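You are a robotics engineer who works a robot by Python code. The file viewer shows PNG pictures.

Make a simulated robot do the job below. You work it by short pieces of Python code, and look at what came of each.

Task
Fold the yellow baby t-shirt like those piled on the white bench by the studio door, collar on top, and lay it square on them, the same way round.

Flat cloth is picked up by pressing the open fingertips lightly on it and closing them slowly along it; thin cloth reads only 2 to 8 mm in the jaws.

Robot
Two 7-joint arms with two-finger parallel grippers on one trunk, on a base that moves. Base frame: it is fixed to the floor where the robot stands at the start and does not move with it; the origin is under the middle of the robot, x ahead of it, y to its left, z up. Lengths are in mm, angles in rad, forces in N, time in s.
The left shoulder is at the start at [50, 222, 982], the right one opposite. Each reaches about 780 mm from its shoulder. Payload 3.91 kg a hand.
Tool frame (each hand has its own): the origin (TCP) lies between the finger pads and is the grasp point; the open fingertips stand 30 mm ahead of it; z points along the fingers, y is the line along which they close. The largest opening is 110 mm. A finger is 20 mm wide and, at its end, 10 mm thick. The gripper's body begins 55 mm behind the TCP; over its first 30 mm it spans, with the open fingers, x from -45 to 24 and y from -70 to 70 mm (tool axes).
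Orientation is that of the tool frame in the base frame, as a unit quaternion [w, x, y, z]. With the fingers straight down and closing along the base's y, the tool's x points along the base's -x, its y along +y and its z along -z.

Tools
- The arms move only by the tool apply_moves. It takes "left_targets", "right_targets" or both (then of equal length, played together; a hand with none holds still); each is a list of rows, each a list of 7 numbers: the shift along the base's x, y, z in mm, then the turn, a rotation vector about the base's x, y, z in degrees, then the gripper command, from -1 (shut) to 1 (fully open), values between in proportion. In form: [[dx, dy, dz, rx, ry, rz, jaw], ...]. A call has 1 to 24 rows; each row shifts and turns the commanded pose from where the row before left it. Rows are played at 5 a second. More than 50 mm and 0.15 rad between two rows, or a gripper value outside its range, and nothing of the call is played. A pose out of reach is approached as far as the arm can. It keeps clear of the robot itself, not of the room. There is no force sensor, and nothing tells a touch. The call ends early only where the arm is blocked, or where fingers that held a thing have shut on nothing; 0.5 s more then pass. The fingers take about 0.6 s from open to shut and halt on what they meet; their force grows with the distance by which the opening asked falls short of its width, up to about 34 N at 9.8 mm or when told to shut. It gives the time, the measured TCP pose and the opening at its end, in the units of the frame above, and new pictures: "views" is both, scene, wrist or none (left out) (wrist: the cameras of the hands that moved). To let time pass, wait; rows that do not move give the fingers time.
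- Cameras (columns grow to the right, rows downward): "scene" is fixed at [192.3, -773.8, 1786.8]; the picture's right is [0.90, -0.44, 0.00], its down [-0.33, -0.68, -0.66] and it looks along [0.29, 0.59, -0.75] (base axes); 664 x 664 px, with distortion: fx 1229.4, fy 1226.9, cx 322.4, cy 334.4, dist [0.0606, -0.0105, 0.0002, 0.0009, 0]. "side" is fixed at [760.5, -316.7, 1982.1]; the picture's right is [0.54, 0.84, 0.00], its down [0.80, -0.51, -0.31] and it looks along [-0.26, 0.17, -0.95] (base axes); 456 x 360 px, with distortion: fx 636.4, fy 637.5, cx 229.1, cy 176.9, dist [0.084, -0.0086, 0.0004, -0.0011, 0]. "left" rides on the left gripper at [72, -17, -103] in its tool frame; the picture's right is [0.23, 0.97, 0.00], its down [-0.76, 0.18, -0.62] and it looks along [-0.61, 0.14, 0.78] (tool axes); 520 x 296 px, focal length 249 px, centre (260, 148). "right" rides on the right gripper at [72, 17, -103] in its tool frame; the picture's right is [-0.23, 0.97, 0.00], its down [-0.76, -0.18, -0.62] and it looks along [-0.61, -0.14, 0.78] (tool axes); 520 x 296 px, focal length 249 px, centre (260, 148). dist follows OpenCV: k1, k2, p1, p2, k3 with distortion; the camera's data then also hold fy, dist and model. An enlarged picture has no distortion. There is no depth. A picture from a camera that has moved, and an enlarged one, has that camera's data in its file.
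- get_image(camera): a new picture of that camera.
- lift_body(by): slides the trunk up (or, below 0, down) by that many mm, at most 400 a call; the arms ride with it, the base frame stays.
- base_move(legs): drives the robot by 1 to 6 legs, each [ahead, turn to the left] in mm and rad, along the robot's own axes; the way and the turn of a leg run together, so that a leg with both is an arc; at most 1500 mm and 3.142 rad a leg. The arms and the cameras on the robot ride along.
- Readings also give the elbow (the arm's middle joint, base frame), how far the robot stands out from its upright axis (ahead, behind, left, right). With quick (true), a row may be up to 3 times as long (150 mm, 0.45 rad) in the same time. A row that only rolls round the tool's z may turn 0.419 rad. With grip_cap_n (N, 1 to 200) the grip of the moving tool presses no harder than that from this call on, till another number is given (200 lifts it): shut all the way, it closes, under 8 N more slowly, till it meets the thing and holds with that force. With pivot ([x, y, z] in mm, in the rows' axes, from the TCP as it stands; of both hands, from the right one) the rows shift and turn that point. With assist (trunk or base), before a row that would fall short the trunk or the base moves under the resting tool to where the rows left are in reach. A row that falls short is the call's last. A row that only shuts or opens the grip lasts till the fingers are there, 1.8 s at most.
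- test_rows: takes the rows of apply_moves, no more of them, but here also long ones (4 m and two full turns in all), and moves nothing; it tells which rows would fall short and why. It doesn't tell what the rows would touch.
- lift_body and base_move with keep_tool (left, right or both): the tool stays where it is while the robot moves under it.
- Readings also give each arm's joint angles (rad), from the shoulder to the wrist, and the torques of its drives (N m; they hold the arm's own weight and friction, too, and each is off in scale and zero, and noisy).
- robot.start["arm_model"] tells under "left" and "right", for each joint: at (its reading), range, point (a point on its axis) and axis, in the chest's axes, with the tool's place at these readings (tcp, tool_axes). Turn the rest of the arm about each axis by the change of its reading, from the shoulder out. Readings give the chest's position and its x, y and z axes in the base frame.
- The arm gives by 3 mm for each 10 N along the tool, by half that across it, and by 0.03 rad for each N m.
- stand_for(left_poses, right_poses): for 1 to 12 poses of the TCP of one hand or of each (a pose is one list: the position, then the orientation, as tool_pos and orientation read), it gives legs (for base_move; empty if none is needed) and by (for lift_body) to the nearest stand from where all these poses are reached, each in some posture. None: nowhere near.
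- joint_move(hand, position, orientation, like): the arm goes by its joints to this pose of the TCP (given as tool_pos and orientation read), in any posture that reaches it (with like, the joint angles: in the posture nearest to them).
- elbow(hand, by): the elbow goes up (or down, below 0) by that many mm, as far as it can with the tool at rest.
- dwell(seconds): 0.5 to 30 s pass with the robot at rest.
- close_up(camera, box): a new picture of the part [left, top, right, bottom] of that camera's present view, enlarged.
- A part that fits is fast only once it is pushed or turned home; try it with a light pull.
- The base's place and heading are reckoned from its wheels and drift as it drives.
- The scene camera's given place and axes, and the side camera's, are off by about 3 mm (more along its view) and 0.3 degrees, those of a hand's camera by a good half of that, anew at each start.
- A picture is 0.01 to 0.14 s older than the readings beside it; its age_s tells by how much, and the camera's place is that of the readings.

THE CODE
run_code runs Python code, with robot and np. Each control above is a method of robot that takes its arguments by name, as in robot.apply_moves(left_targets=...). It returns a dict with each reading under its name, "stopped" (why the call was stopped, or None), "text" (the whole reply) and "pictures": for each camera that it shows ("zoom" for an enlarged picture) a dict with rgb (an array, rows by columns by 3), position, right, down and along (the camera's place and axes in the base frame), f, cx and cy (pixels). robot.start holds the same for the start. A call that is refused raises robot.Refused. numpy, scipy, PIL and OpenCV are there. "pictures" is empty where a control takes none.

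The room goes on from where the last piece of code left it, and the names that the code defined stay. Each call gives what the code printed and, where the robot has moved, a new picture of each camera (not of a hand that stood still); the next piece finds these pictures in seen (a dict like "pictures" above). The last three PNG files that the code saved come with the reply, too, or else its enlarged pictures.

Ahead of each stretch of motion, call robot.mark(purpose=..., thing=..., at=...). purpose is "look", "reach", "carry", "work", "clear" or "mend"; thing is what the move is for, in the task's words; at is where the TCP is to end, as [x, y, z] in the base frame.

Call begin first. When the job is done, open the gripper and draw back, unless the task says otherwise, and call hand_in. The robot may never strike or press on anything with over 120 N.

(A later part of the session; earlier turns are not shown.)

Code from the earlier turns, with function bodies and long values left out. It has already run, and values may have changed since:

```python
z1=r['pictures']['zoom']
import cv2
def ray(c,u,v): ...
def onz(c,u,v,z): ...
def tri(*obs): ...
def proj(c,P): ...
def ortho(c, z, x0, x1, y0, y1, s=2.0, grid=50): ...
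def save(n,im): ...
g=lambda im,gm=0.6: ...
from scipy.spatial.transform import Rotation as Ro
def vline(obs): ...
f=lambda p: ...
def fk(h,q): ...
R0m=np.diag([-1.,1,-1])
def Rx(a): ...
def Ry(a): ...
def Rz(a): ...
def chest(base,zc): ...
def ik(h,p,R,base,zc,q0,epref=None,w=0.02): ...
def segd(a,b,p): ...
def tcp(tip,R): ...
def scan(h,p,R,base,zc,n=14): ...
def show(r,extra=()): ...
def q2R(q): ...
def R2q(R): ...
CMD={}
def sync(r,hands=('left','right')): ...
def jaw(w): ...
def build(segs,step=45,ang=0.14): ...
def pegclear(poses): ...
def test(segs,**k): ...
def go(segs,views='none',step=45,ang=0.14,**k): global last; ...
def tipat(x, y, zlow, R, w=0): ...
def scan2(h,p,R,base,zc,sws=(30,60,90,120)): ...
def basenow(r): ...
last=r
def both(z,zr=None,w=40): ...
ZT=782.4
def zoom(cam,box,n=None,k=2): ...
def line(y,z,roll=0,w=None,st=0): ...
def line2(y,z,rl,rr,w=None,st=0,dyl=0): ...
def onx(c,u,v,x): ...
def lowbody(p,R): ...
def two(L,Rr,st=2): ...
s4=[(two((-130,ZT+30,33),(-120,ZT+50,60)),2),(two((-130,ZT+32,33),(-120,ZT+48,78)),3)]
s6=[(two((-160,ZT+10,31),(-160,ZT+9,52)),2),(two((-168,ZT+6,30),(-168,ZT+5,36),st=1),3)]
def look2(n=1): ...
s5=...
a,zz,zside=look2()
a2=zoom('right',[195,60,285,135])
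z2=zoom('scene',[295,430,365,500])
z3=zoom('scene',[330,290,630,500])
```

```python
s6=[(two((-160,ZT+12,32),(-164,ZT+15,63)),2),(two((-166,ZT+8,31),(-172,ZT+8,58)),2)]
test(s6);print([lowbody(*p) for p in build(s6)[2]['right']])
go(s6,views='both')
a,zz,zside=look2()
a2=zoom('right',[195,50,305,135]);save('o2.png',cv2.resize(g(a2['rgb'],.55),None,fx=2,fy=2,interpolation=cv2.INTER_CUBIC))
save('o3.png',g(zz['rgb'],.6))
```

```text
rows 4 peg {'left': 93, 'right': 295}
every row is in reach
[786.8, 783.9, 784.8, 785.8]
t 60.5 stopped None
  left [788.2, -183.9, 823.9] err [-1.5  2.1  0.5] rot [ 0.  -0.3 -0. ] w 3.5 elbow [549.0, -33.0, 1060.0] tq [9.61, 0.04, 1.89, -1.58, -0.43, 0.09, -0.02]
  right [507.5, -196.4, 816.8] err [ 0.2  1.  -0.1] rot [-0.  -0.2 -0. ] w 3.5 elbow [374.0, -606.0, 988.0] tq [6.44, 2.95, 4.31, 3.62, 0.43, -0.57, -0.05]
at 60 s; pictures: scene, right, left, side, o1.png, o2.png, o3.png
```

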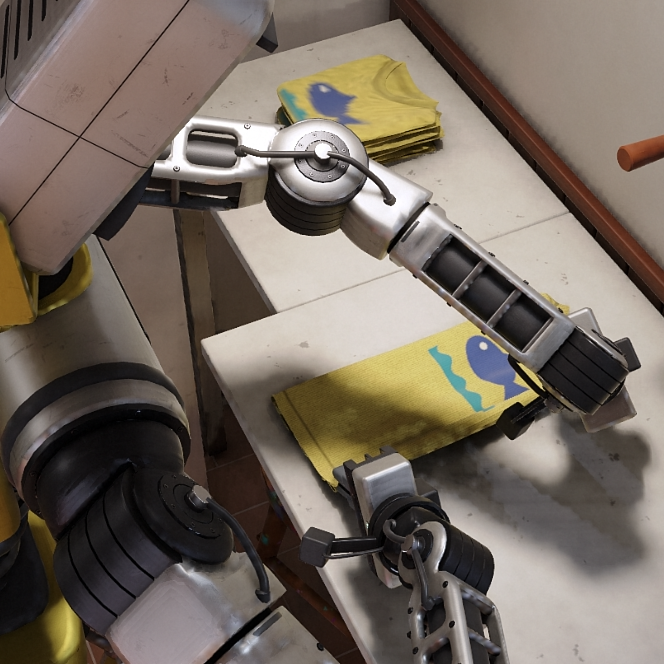

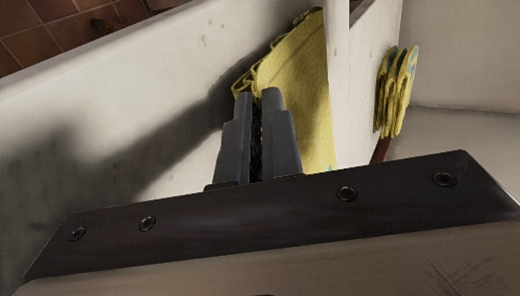

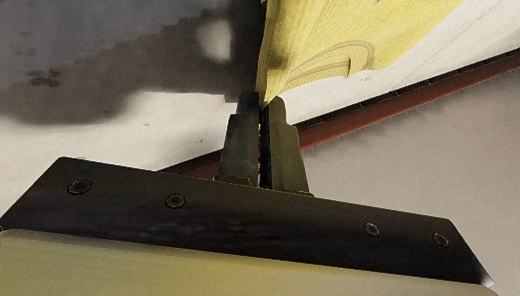

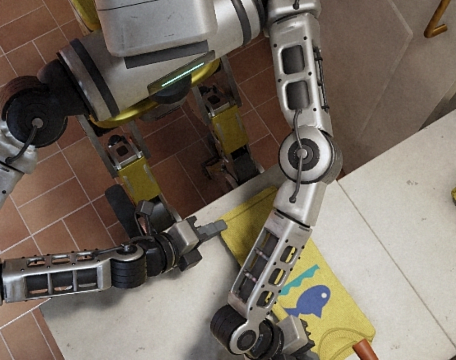

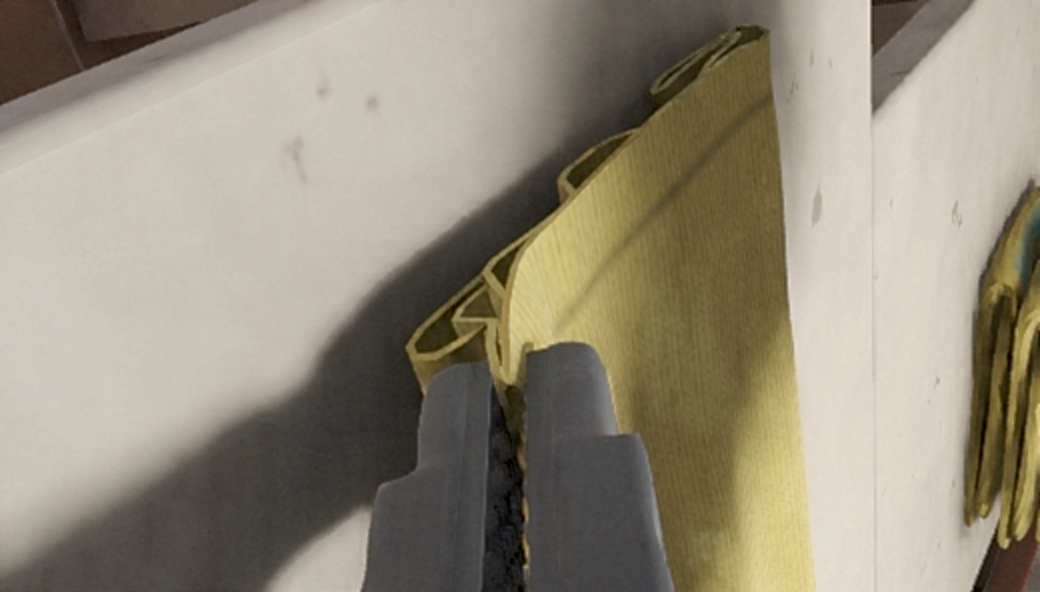

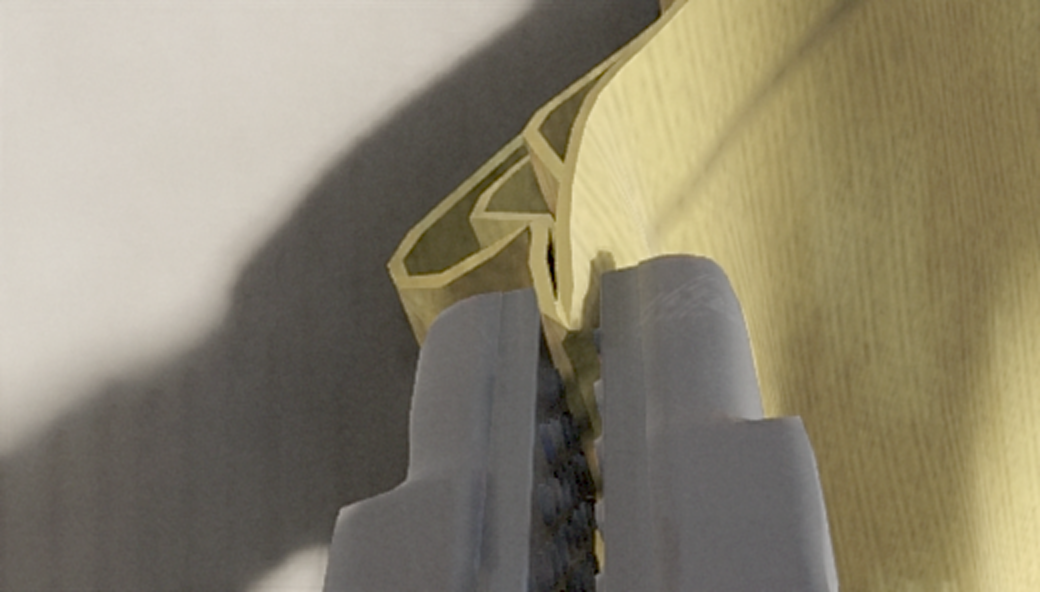

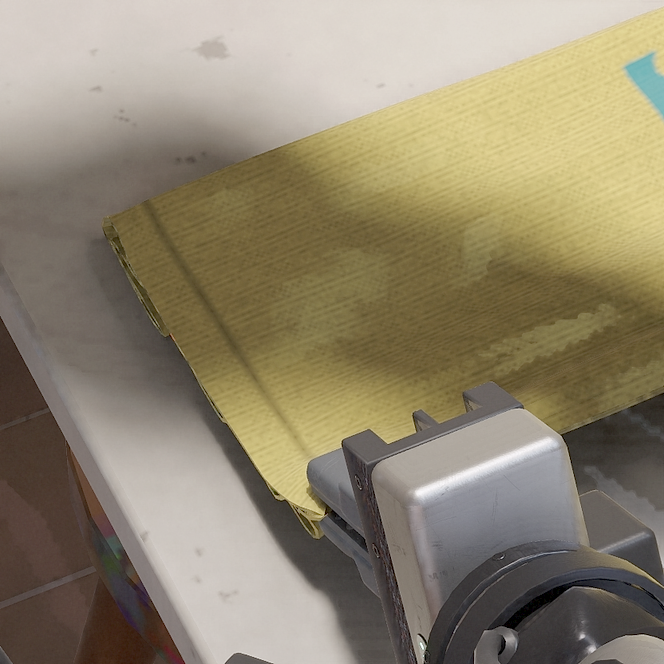

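```python
def back(h,d,w,up=0):
    p,R,_=CMD[h];return (p-d*R[:,2]+np.array([0,0,up]),R,w)
segs=[({'left':back('left',1,22),'right':back('right',1,19)},2),({'left':back('left',4,28),'right':back('right',6,22)},1),({'left':back('left',32,36),'right':back('right',34,30)},2)]
test(segs);print([lowbody(*p) for p in build(segs)[2]['right']])
robot.mark(purpose='clear',thing='right fold of the t-shirt',at=back('right',34,30)[0].round().tolist())
go(segs,views='both')
a,zz,zside=look2()
sideimg=robot.get_image(camera='side')['pictures']['side']
save('o3.png',np.hstack([ortho(last['pictures']['scene'],783,460,900,-280,20,2,grid=20),ortho(sideimg,786,460,900,-280,20,2,grid=20)]))
```

```text
rows 5 peg {'left': 99, 'right': 299}
every row is in reach
[786.1, 786.4, 789.0, 796.4, 803.8]
t 62.4 stopped None
  left [772.1, -198.5, 847.2] err [-1.2  1.3  0.1] rot [ 0.  -0.3 -0. ] w 35.5 elbow [550.0, -35.0, 1076.0] tq [9.15, -0.62, 2.13, -1.83, -0.28, 0.26, -0.11]
  right [506.5, -224.6, 835.0] err [-0.1  1.7  0.1] rot [ 0.2 -0.1  0.1] w 30.0 elbow [353.0, -622.0, 1010.0] tq [6.79, 3.05, 5.22, 2.83, 0.48, -0.42, -0.04]
at 62 s; pictures: scene, right, left, side, o1.png, o2.png, o3.png
```

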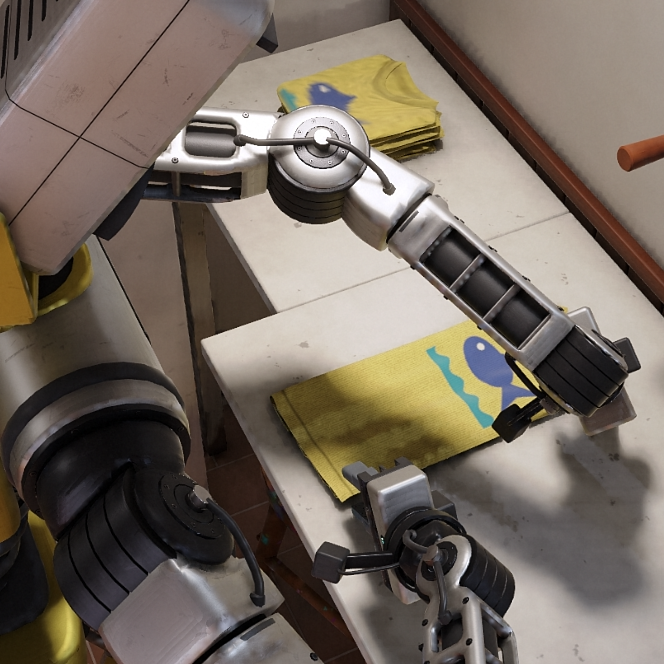

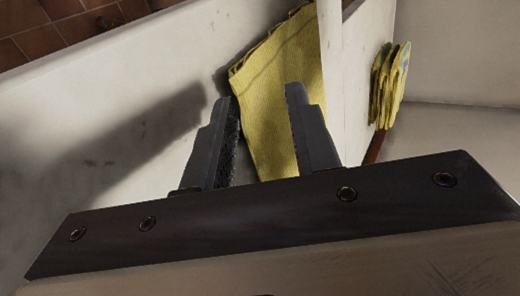

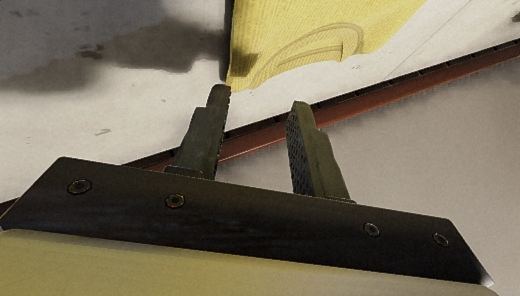

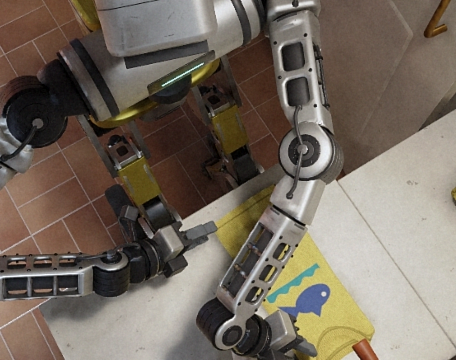

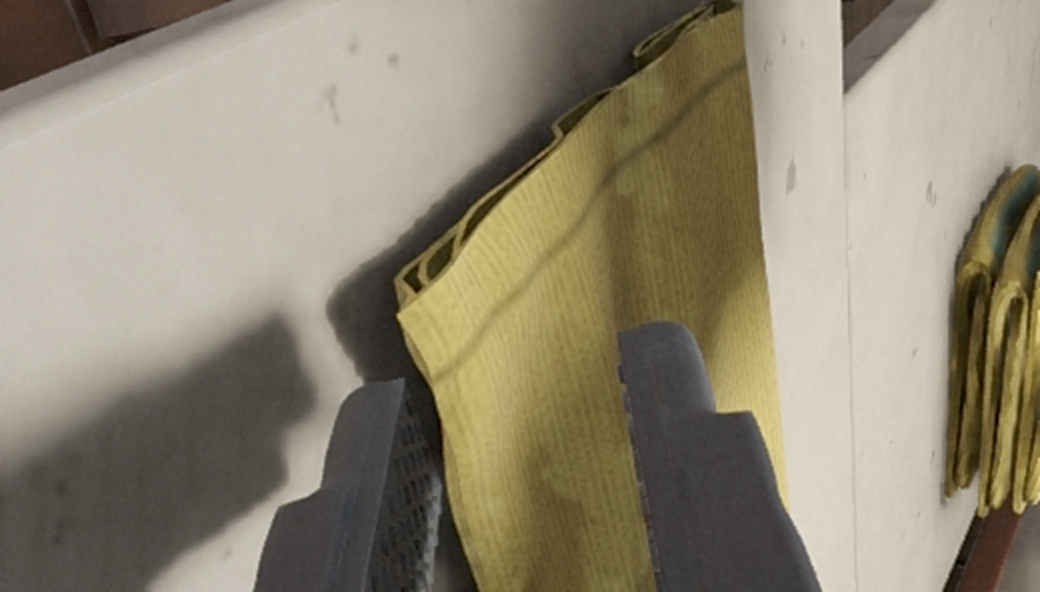

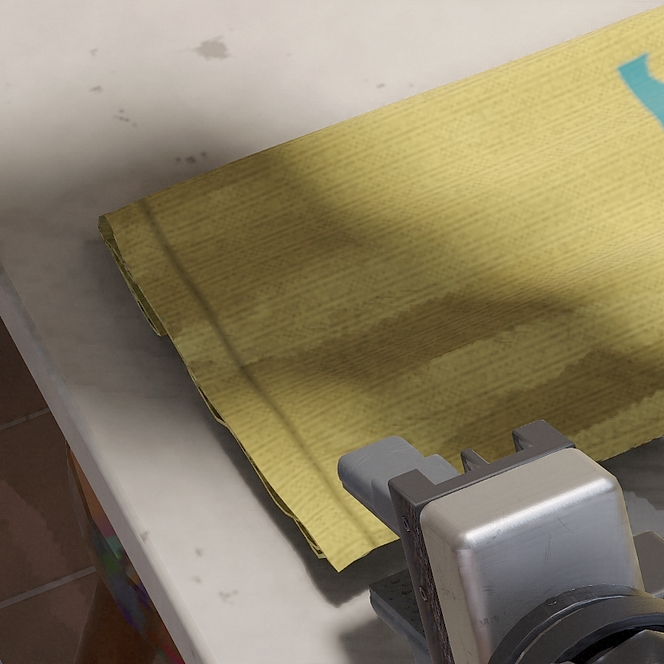

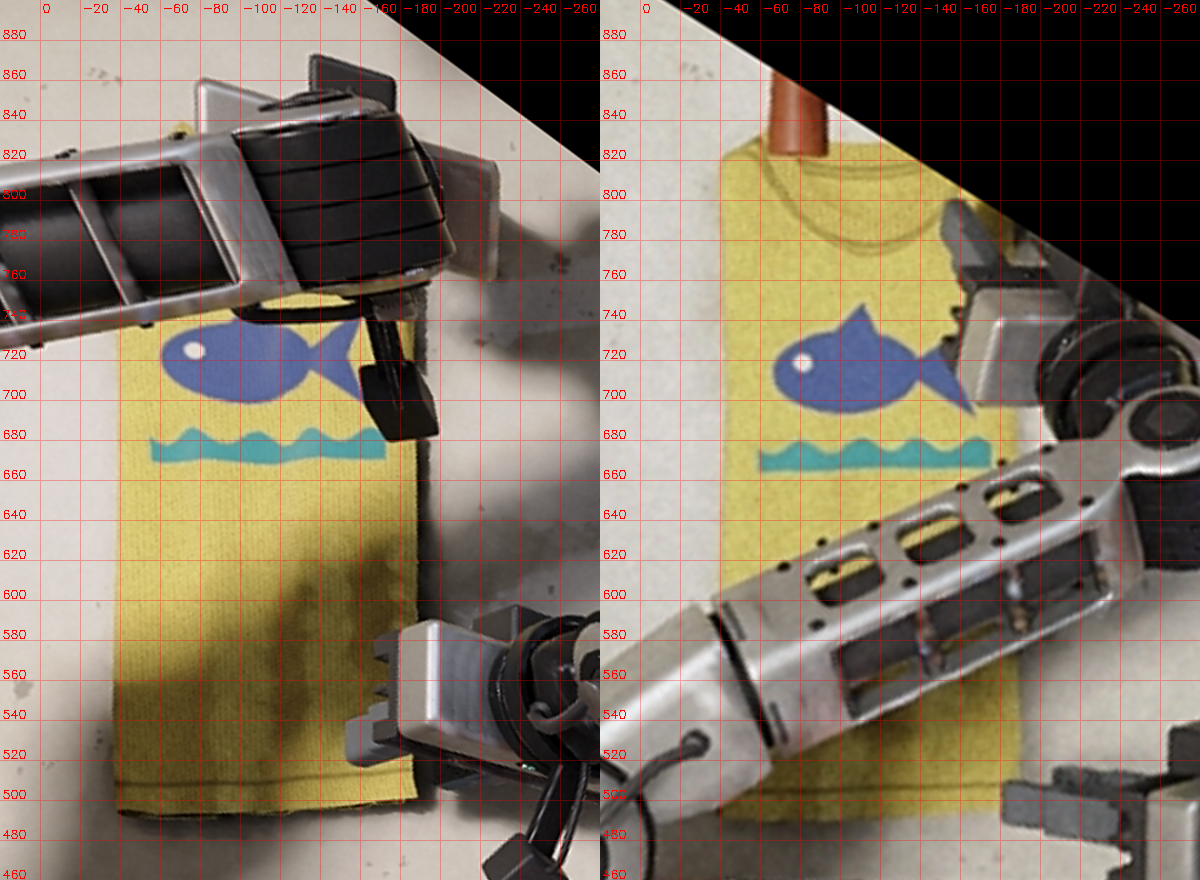

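```python
YAW=Rz(-1.2)
def Rh(h,al,be,yaw=None):
    Y=YAW if yaw is None else Rz(yaw)
    return Y@Ry(-al)@(Rx(be)@Rz(-90) if h=='right' else Rx(-be)@Rz(90))@R0m
def mid(x,yc,z,al=0,w=None,bl=16,br=34,hl=45,hr=45):
    ww=w if w else 8
    RL,RR=Rh('left',al,bl),Rh('right',al,br)
    return {'left':(tipat(x+1,yc+hl-2,z,RL,ww),RL,w),'right':(tipat(x-1,yc-hr+1,z,RR,ww),RR,w)}
BOX=lambda h:[((-10,10),(-40,40),(-55,30)),((-26,26),(-72,72),(-110,-55)),((-47,0),(-28,28),(-110,-55)),((-50,50),(-52,52),(-240,-110)),((52,94),((-38,4) if h=='left' else (-4,38)),(-128,-84)),((20,60),(-25,25),(-135,-105))]
def boxpts(h):
    out=[]
    for b in BOX(h):
        out+=[[x,y,z] for x in np.linspace(*b[0],4) for y in np.linspace(*b[1],6) for z in np.linspace(*b[2],6)]
    return np.array(out)
def handgap(pl,pr):
    m=1e9
    for (h1,p1),(h2,p2) in((('left',pl),('right',pr)),(('right',pr),('left',pl))):
        L=((p1[0]+boxpts(h1)@p1[1].T)-p2[0])@p2[1]
        for b in BOX(h2):
            b=np.array(b);m=min(m,np.linalg.norm(np.maximum(0,np.maximum(b[:,0]-L,L-b[:,1])),axis=1).min())
    return round(m)
def gaps(segs):
    P=build(segs)[2];print('gap',[handgap(l,r) for l,r in zip(P['left'],P['right'])]);print('low',[int(min(lowbody(*l),lowbody(*r))) for l,r in zip(P['left'],P['right'])])
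def slerp(A,Bm,t): return Ro.from_rotvec(t*Ro.from_matrix(Bm@A.T).as_rotvec()).as_matrix()@A
XM,YC=655,-115
T=mid(XM,YC,ZT+35,w=54)
pl,Rl,_=CMD['left'];pr,Rr,_=CMD['right']
segs=[({'left':(pl*.35+T['left'][0]*.65+[0,0,30],slerp(Rl,T['left'][1],.6),48),'right':(pr*.7+T['right'][0]*.3+[0,-15,35],slerp(Rr,T['right'][1],.45),44)},7),(T,7)]
nxt=[(mid(XM,YC,ZT+1,w=54),2),(mid(XM+20,YC,ZT+90),3),(mid(720,YC-10,ZT+168,10),3),(mid(745,YC-60,ZT+165,25),3),(mid(590,YC-60,ZT+8,25),6)]
test(segs+nxt);gaps(segs+nxt)
```

```text
rows 33 peg {'left': 33, 'right': 64}
Traceback (most recent call last):
  File "code34", line 30, in <module>
    test(segs+nxt);gaps(segs+nxt)
    ~~~~^^^^^^^^^^
  File "code10", line 40, in test
    print(robot.test_rows(**{h+'_targets':rows[h] for h in rows})['text'])
          ~~~~~~~~~~~~~~~^^^^^^^^^^^^^^^^^^^^^^^^^^^^^^^^^^^^^^^^
Refused: the rows must be a list of 1 to 24 entries
at 62 s; pictures: none, as the robot has not moved
```

```python
def testl(segs):
    s=[(a,None) for a,_ in segs];rows,cur,poses=build(s,step=400,ang=0.8)
    print(robot.test_rows(**{h+'_targets':rows[h] for h in rows})['text'])
testl(segs+nxt);gaps(segs+nxt);test(segs)
```

```text
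every row is in reach
gap [61, 63, 59, 50, 45, 44, 45, 48, 54, 44, 32, 27, 31, 16, 13, 17, 17, 17, 17, 17, 17, 17, 17, 17, 17, 17, 17, 17, 17, 17, 17, 17, 17]
low [807, 811, 815, 819, 824, 830, 836, 842, 849, 849, 851, 853, 856, 860, 864, 868, 851, 834, 864, 893, 923, 945, 968, 990, 983, 976, 969, 943, 917, 890, 864, 838, 812]
rows 16 peg {'left': 36, 'right': 127}
every row is in reach
at 62 s; pictures: scene, side
```

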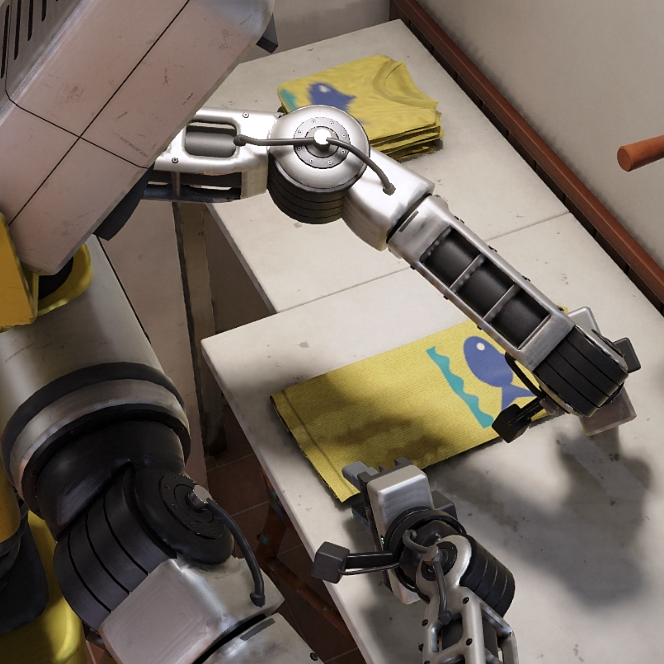

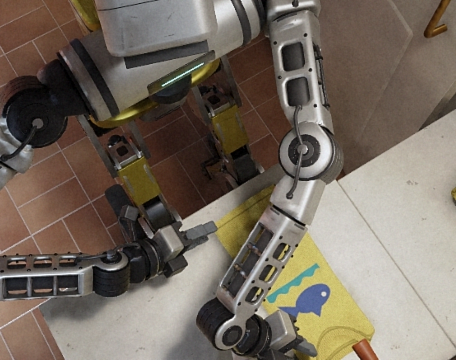

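```python
def mid(x,yc,z,al=0,w=None,bl=18,br=37,hl=46,hr=45):
    ww=w if w else 8
    RL,RR=Rh('left',al,bl),Rh('right',al,br)
    return {'left':(tipat(x+1,yc+hl-2,z,RL,ww),RL,w),'right':(tipat(x-1,yc-hr+1,z,RR,ww),RR,w)}
T=mid(XM,YC,ZT+30,w=54)
segs=[({'left':(pl*.35+T['left'][0]*.65+[0,0,30],slerp(Rl,T['left'][1],.6),48),'right':(pr*.7+T['right'][0]*.3+[0,-15,35],slerp(Rr,T['right'][1],.45),44)},7),(T,7)]
gaps(segs);test(segs)
robot.mark(purpose='reach',thing='middle of the t-shirt',at=mid(XM,YC,ZT,w=54)['right'][0].round().tolist())
go(segs,views='both');print(last['left_joint angles'],last['right_joint angles'])
Q=last['pictures']
save('o1.png',np.hstack([ortho(Q['left'],790,540,800,-220,0,3,grid=20),ortho(Q['right'],790,540,800,-220,0,3,grid=20)]))
```

```text
gap [61, 63, 59, 51, 47, 46, 47, 51, 58, 49, 38, 34, 39, 27, 25, 30]
low [806, 810, 813, 818, 822, 827, 833, 839, 845, 845, 845, 847, 849, 852, 855, 859]
rows 16 peg {'left': 35, 'right': 132}
every row is in reach
t 66.2 stopped None
  left [654.6, -60.1, 844.8] err [-1.6  1.6  0.8] rot [ 0.3 -0.  -0. ] w 53.0 elbow [523.0, 255.0, 1032.0] tq [8.01, 1.42, 4.41, 1.01, 0.15, -0.4, 0.04]
  right [654.1, -175.3, 841.6] err [ 0.5  1.8 -0.8] rot [-0.1 -0.1 -0.1] w 53.0 elbow [489.0, -528.0, 1007.0] tq [12.87, -0.35, 6.81, 1.74, 0.41, -0.48, -0.04]
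[1.278, 0.667, -1.452, 1.812, -1.674, 1.281, -0.45] [1.164, 0.674, -1.401, 1.766, -1.541, 0.993, -0.62]
at 66 s; pictures: scene, right, left, side, o1.png
```

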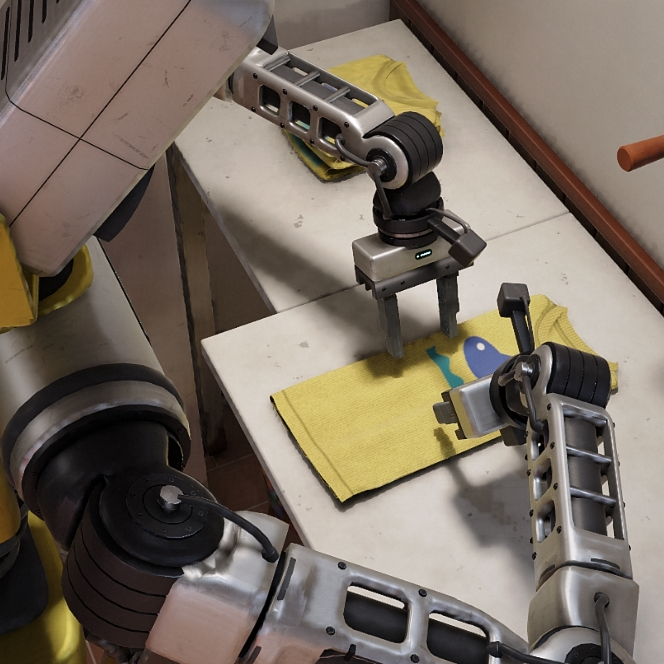

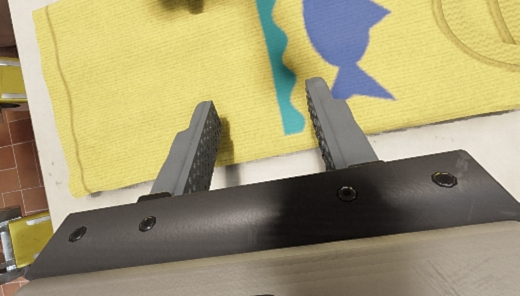

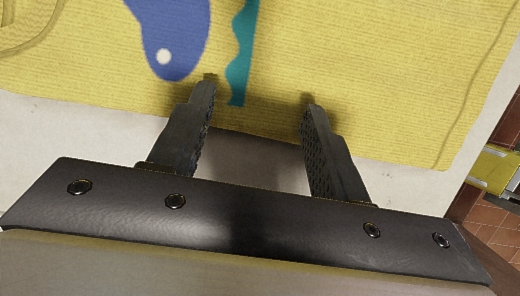

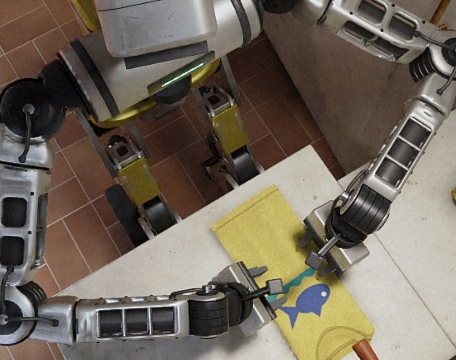

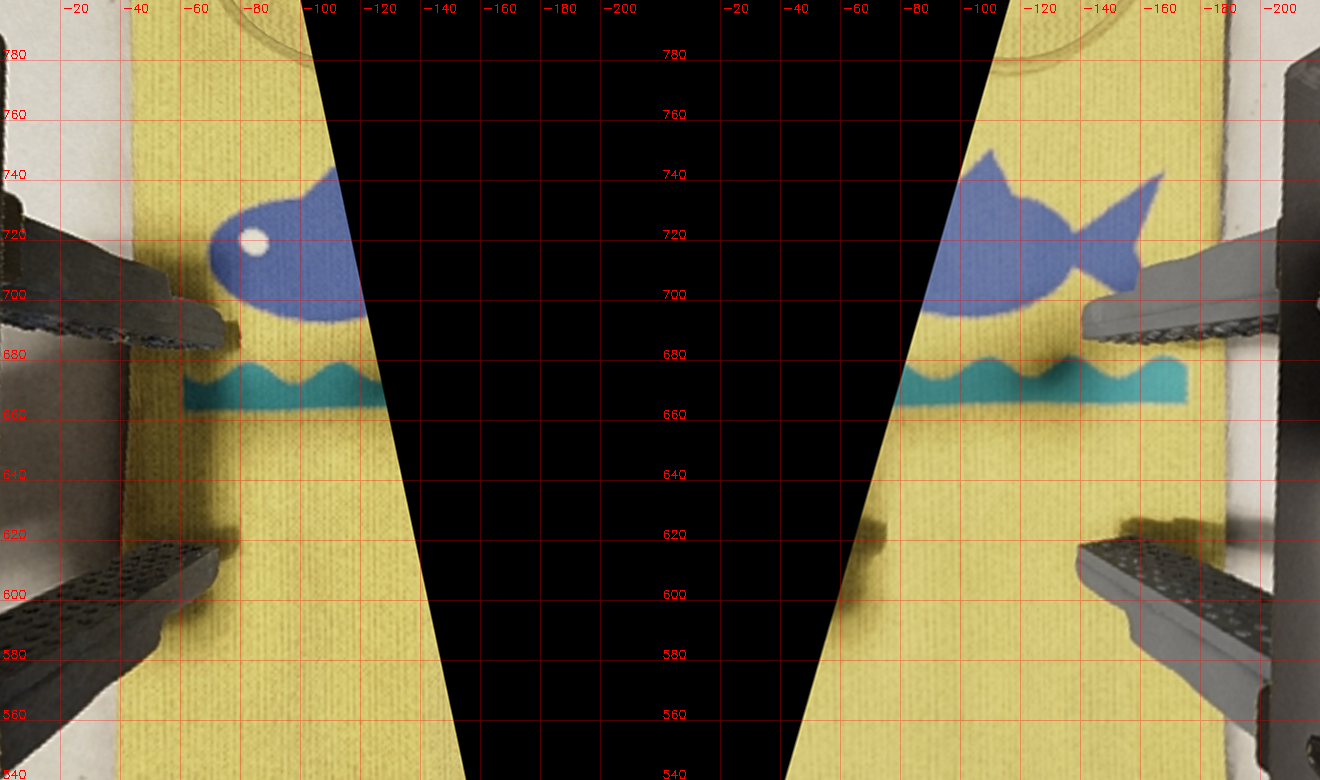

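```python
XM=657
go([(mid(XM,YC,ZT+12,w=54),1),(mid(XM,YC,ZT-0.5,w=54),2)])
e=[last[h+'_tool_pos'][2]-CMD[h][0][2] for h in('left','right')];print(e)
zs=zoom('side',[340,0,456,130],'o2.png',1)
```

```text
t 67.1 stopped None
  left [656.6, -60.5, 816.0] err [-1.6  1.2  2.5] rot [ 0.1 -0.2 -0. ] w 53.0 elbow [521.0, 251.0, 1019.0] tq [6.48, 1.25, 3.19, 0.63, 0.07, -0.27, -0.1]
  right [655.9, -175.8, 814.2] err [0.3 1.3 2.3] rot [ 0.2 -0.4  0. ] w 53.0 elbow [486.0, -524.0, 995.0] tq [9.86, 0.43, 4.42, 0.97, -0.06, -0.29, -0.08]
[np.float64(2.478134567395955), np.float64(2.3227844670607283)]
at 67 s; pictures: scene, right, left, side, o2.png
```

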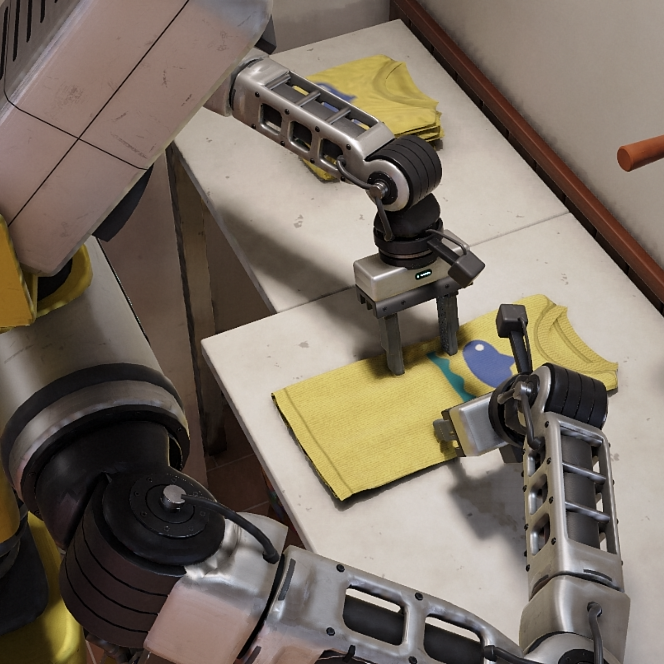

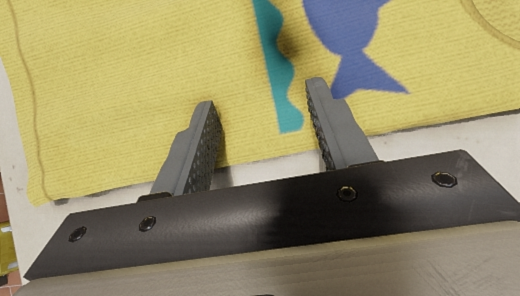

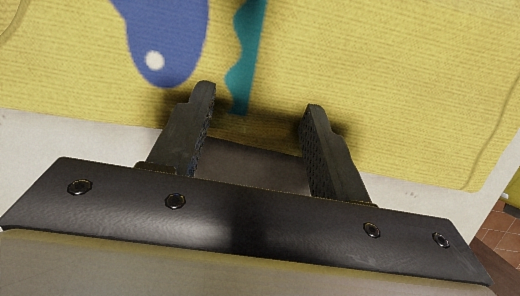

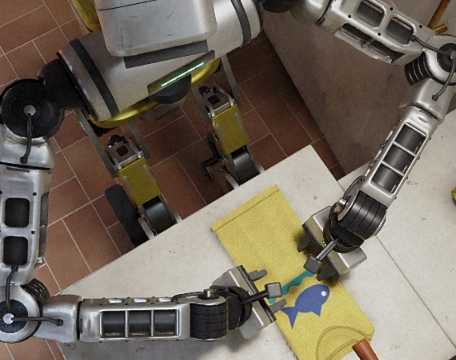

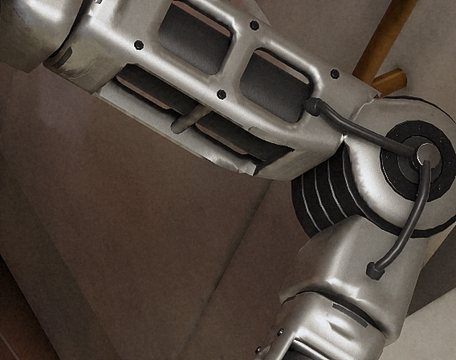

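```python
robot.mark(purpose='work',thing='t-shirt, pinch the middle and fold it in half',at=mid(590,YC-60,ZT+8,25)['right'][0].round().tolist())
go([(mid(XM,YC,ZT-1.5,w=14),11),(mid(XM,YC,ZT-1.2,w=0),2),({},1)],views='both')
a=zoom('right',[130,0,390,150]);b=zoom('left',[130,20,390,170]);zz=zoom('scene',[330,300,530,500])
save('o1.png',cv2.resize(np.vstack([g(a['rgb'],.9),g(b['rgb'],.7)]),None,fx=2,fy=2,interpolation=cv2.INTER_CUBIC));save('o2.png',g(zz['rgb'],.8))
```

```text
t 86.6 stopped None
  left [656.6, -60.4, 815.7] err [-1.6  1.3  2.9] rot [-0.4 -0.5  0.1] w 9.0 elbow [520.0, 253.0, 1019.0] tq [6.21, 1.96, 2.67, 0.44, 0.01, 0.25, -0.05]
  right [656.1, -175.1, 814.5] err [0.5 2.  3.3] rot [ 0.5 -0.4  0.1] w 6.8 elbow [486.0, -524.0, 994.0] tq [9.78, 1.07, 3.95, 0.86, -0.13, 0.19, 0.05]
at 87 s; pictures: scene, right, left, side, o1.png, o2.png
```

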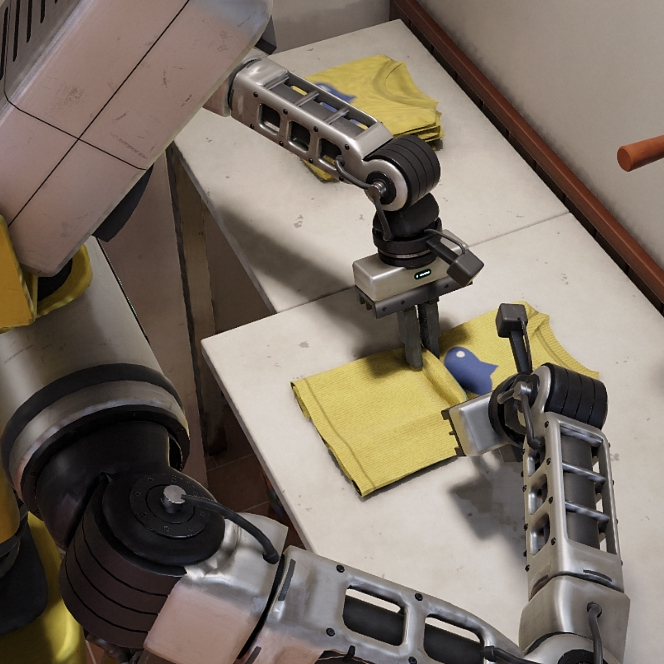

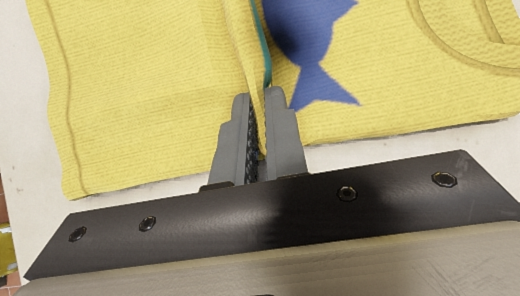

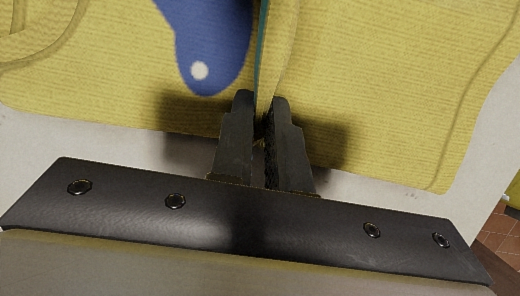

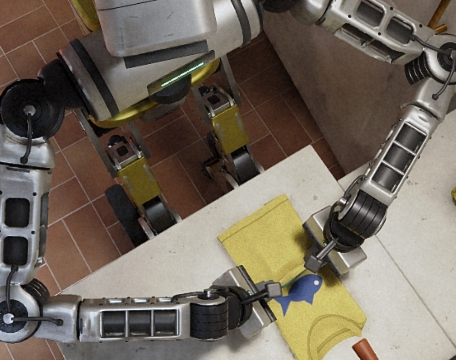

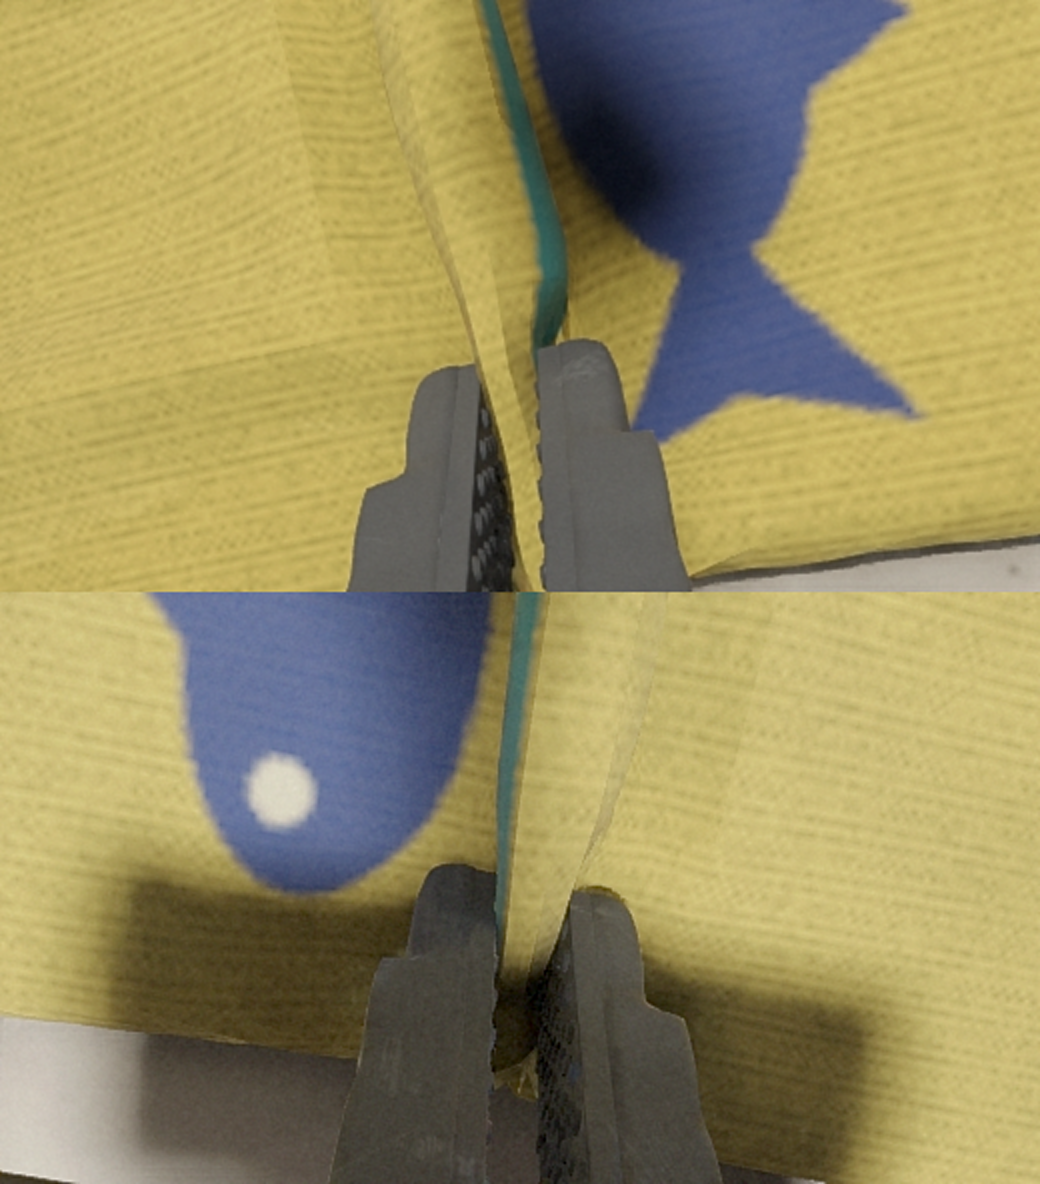

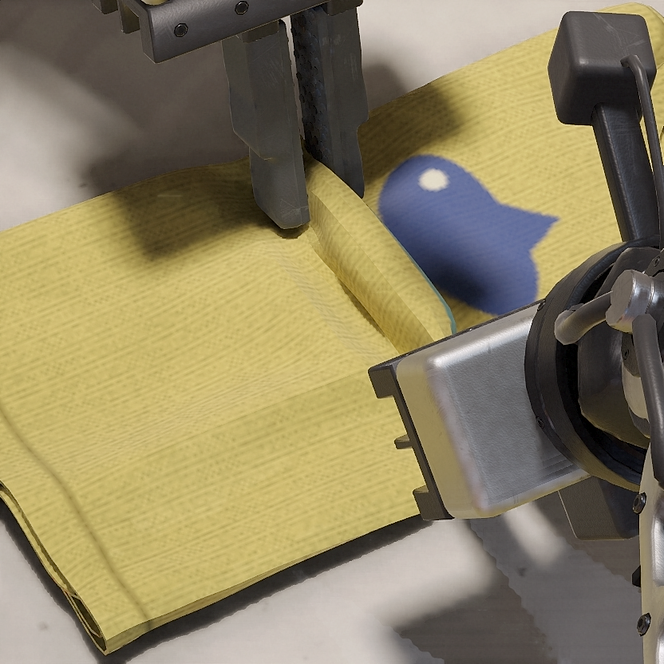

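```python
segs=[(mid(XM+4,YC,ZT+20),2),(mid(XM+30,YC-2,ZT+90),4),(mid(712,YC-12,ZT+150,8),4),(mid(735,YC-45,ZT+170,20),4)]
test(segs);gaps(segs)
go(segs,views='both')
zz=zoom('scene',[330,220,630,520]);zs=zoom('side',[200,180,400,360])
save('o1.png',g(zz['rgb'],.7));save('o2.png',cv2.resize(g(zs['rgb'],.7),None,fx=2,fy=2,interpolation=cv2.INTER_CUBIC))
save('o3.png',cv2.resize(np.vstack([g(last['pictures'][h]['rgb'],.8) for h in('right','left')]),None,fx=2,fy=2,interpolation=cv2.INTER_CUBIC))
```

```text
rows 14 peg {'left': 38, 'right': 74}
every row is in reach
gap [30, 30, 30, 30, 30, 30, 30, 30, 30, 30, 30, 30, 30, 30]
low [838, 849, 866, 884, 901, 919, 932, 945, 957, 970, 972, 973, 975, 976]
t 89.9 stopped None
  left [725.2, -105.2, 987.7] err [-1.2  1.3  0.8] rot [-0.   0.1 -0. ] w 8.2 elbow [555.0, 214.0, 1097.0] tq [8.77, 0.74, 4.65, -0.12, -0.04, -0.45, -0.09]
  right [725.1, -220.1, 984.4] err [-0.3  1.8 -1. ] rot [-0.1 -0.2  0.2] w 6.5 elbow [489.0, -549.0, 1068.0] tq [13.52, 0.03, 7.01, 0.39, 0.02, -0.81, -0.02]
at 91 s; pictures: scene, right, left, side, o1.png, o2.png, o3.png
```

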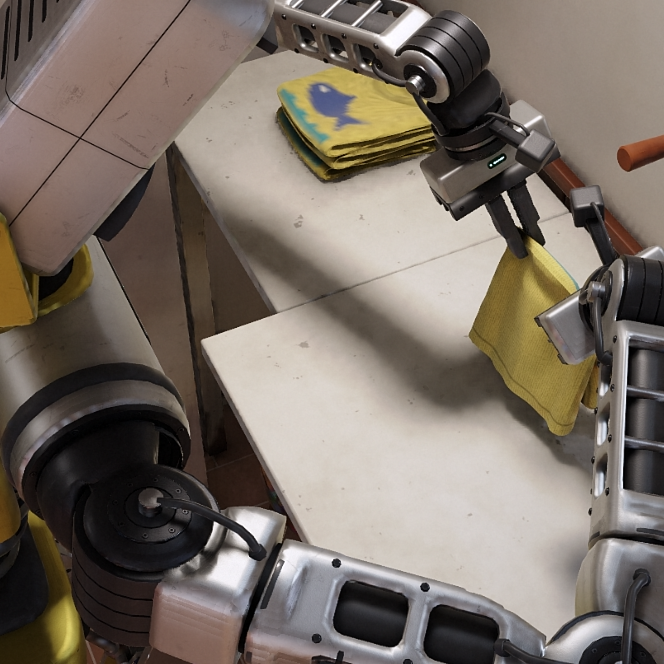

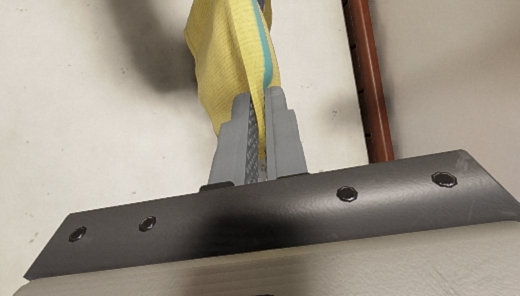

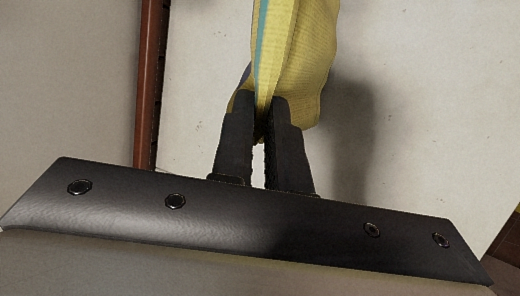

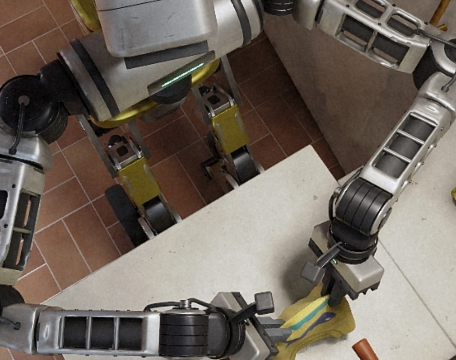

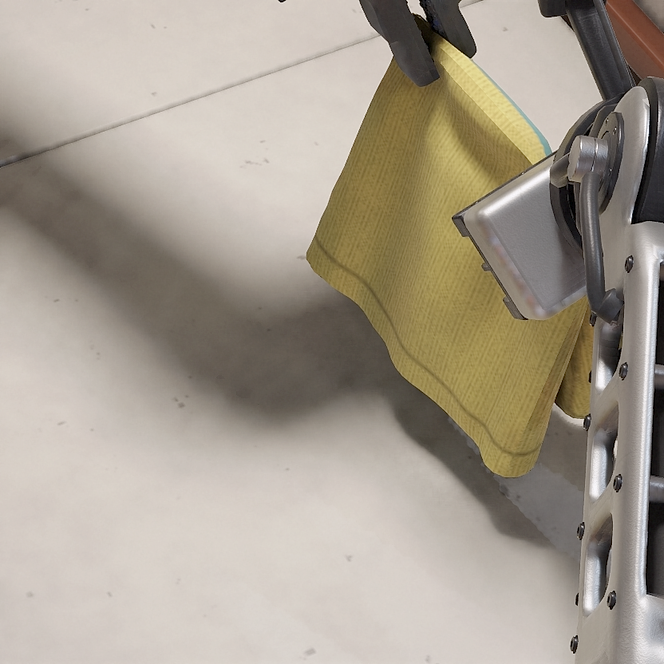

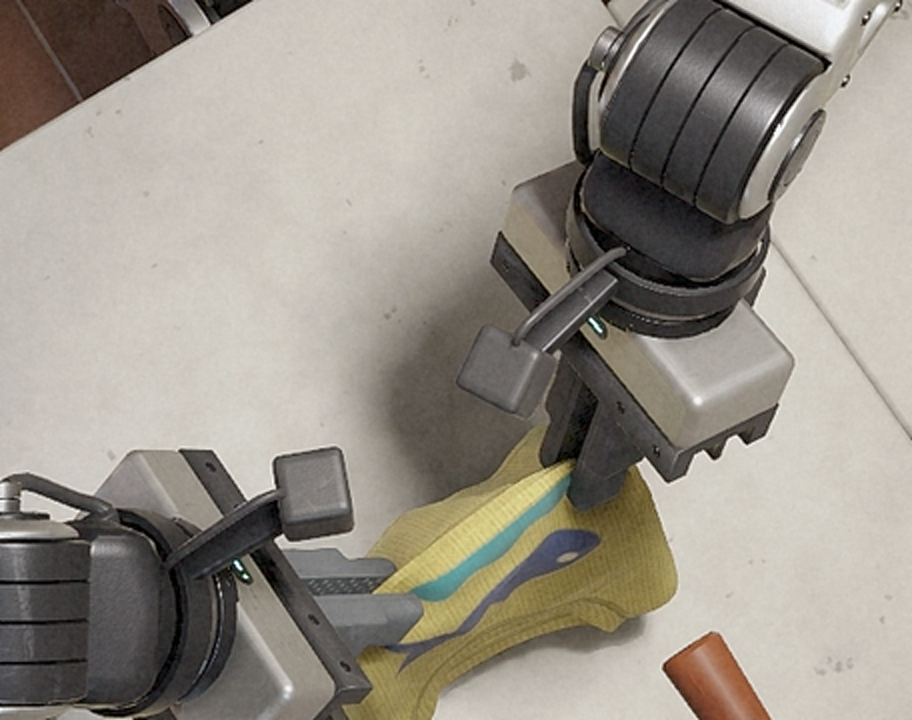

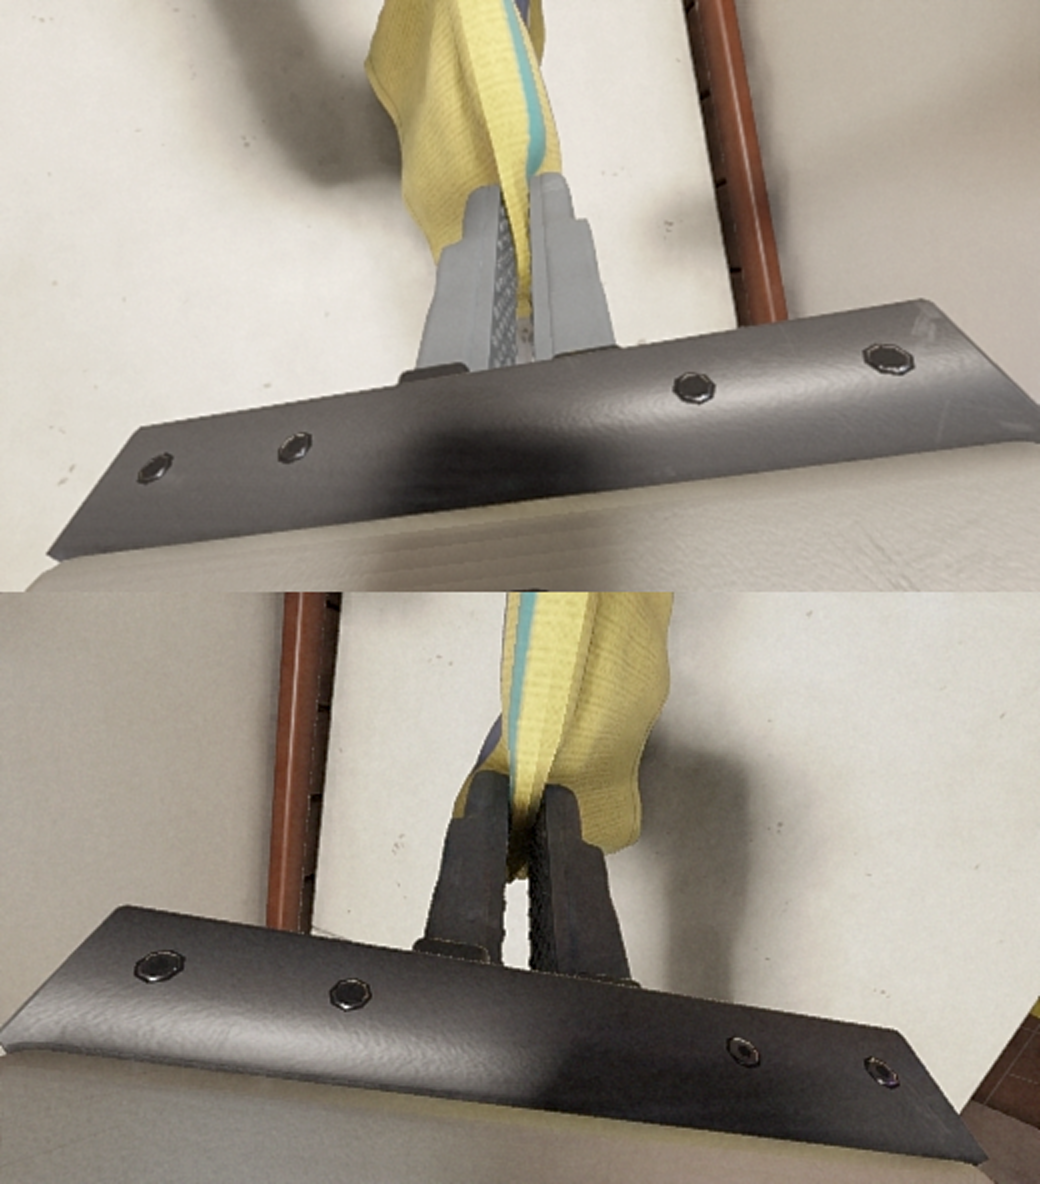

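```python
Y2=YC-50
s1=[(mid(708,Y2,ZT+142,26),3),(mid(668,Y2,ZT+100,28),3)]
s2=[(mid(626,Y2,ZT+58,28),3),(mid(592,Y2,ZT+26,28),3),(mid(562,Y2,ZT+10,26),3)]
test(s1+s2);gaps(s1+s2)
go(s1,views='both')
def look3(bs=[330,260,630,560],bd=[170,180,370,360]):
    zz=zoom('scene',bs);zs=zoom('side',bd)
    save('o1.png',g(zz['rgb'],.7));save('o2.png',cv2.resize(g(zs['rgb'],.7),None,fx=2,fy=2,interpolation=cv2.INTER_CUBIC));return zz,zs
zz,zs=look3()
```

```text
rows 15 peg {'left': 48, 'right': 106}
every row is in reach
gap [30, 30, 30, 30, 30, 30, 30, 30, 30, 30, 30, 30, 30, 30, 30]
low [965, 953, 941, 926, 911, 897, 883, 869, 855, 844, 833, 823, 818, 814, 809]
t 93.7 stopped None
  left [654.5, -109.5, 917.1] err [-1.3  2.   0.2] rot [0.2 0.2 0.2] w 8.2 elbow [540.0, 237.0, 1059.0] tq [6.91, -0.04, 4.23, 0.09, -0.17, -0.33, -0.13]
  right [654.9, -224.9, 914.2] err [-0.5  1.9 -1.2] rot [0.3 0.1 0.1] w 6.5 elbow [437.0, -588.0, 1037.0] tq [10.73, 0.51, 6.43, 0.92, -0.04, -0.75, -0.09]
at 94 s; pictures: scene, right, left, side, o1.png, o2.png
```

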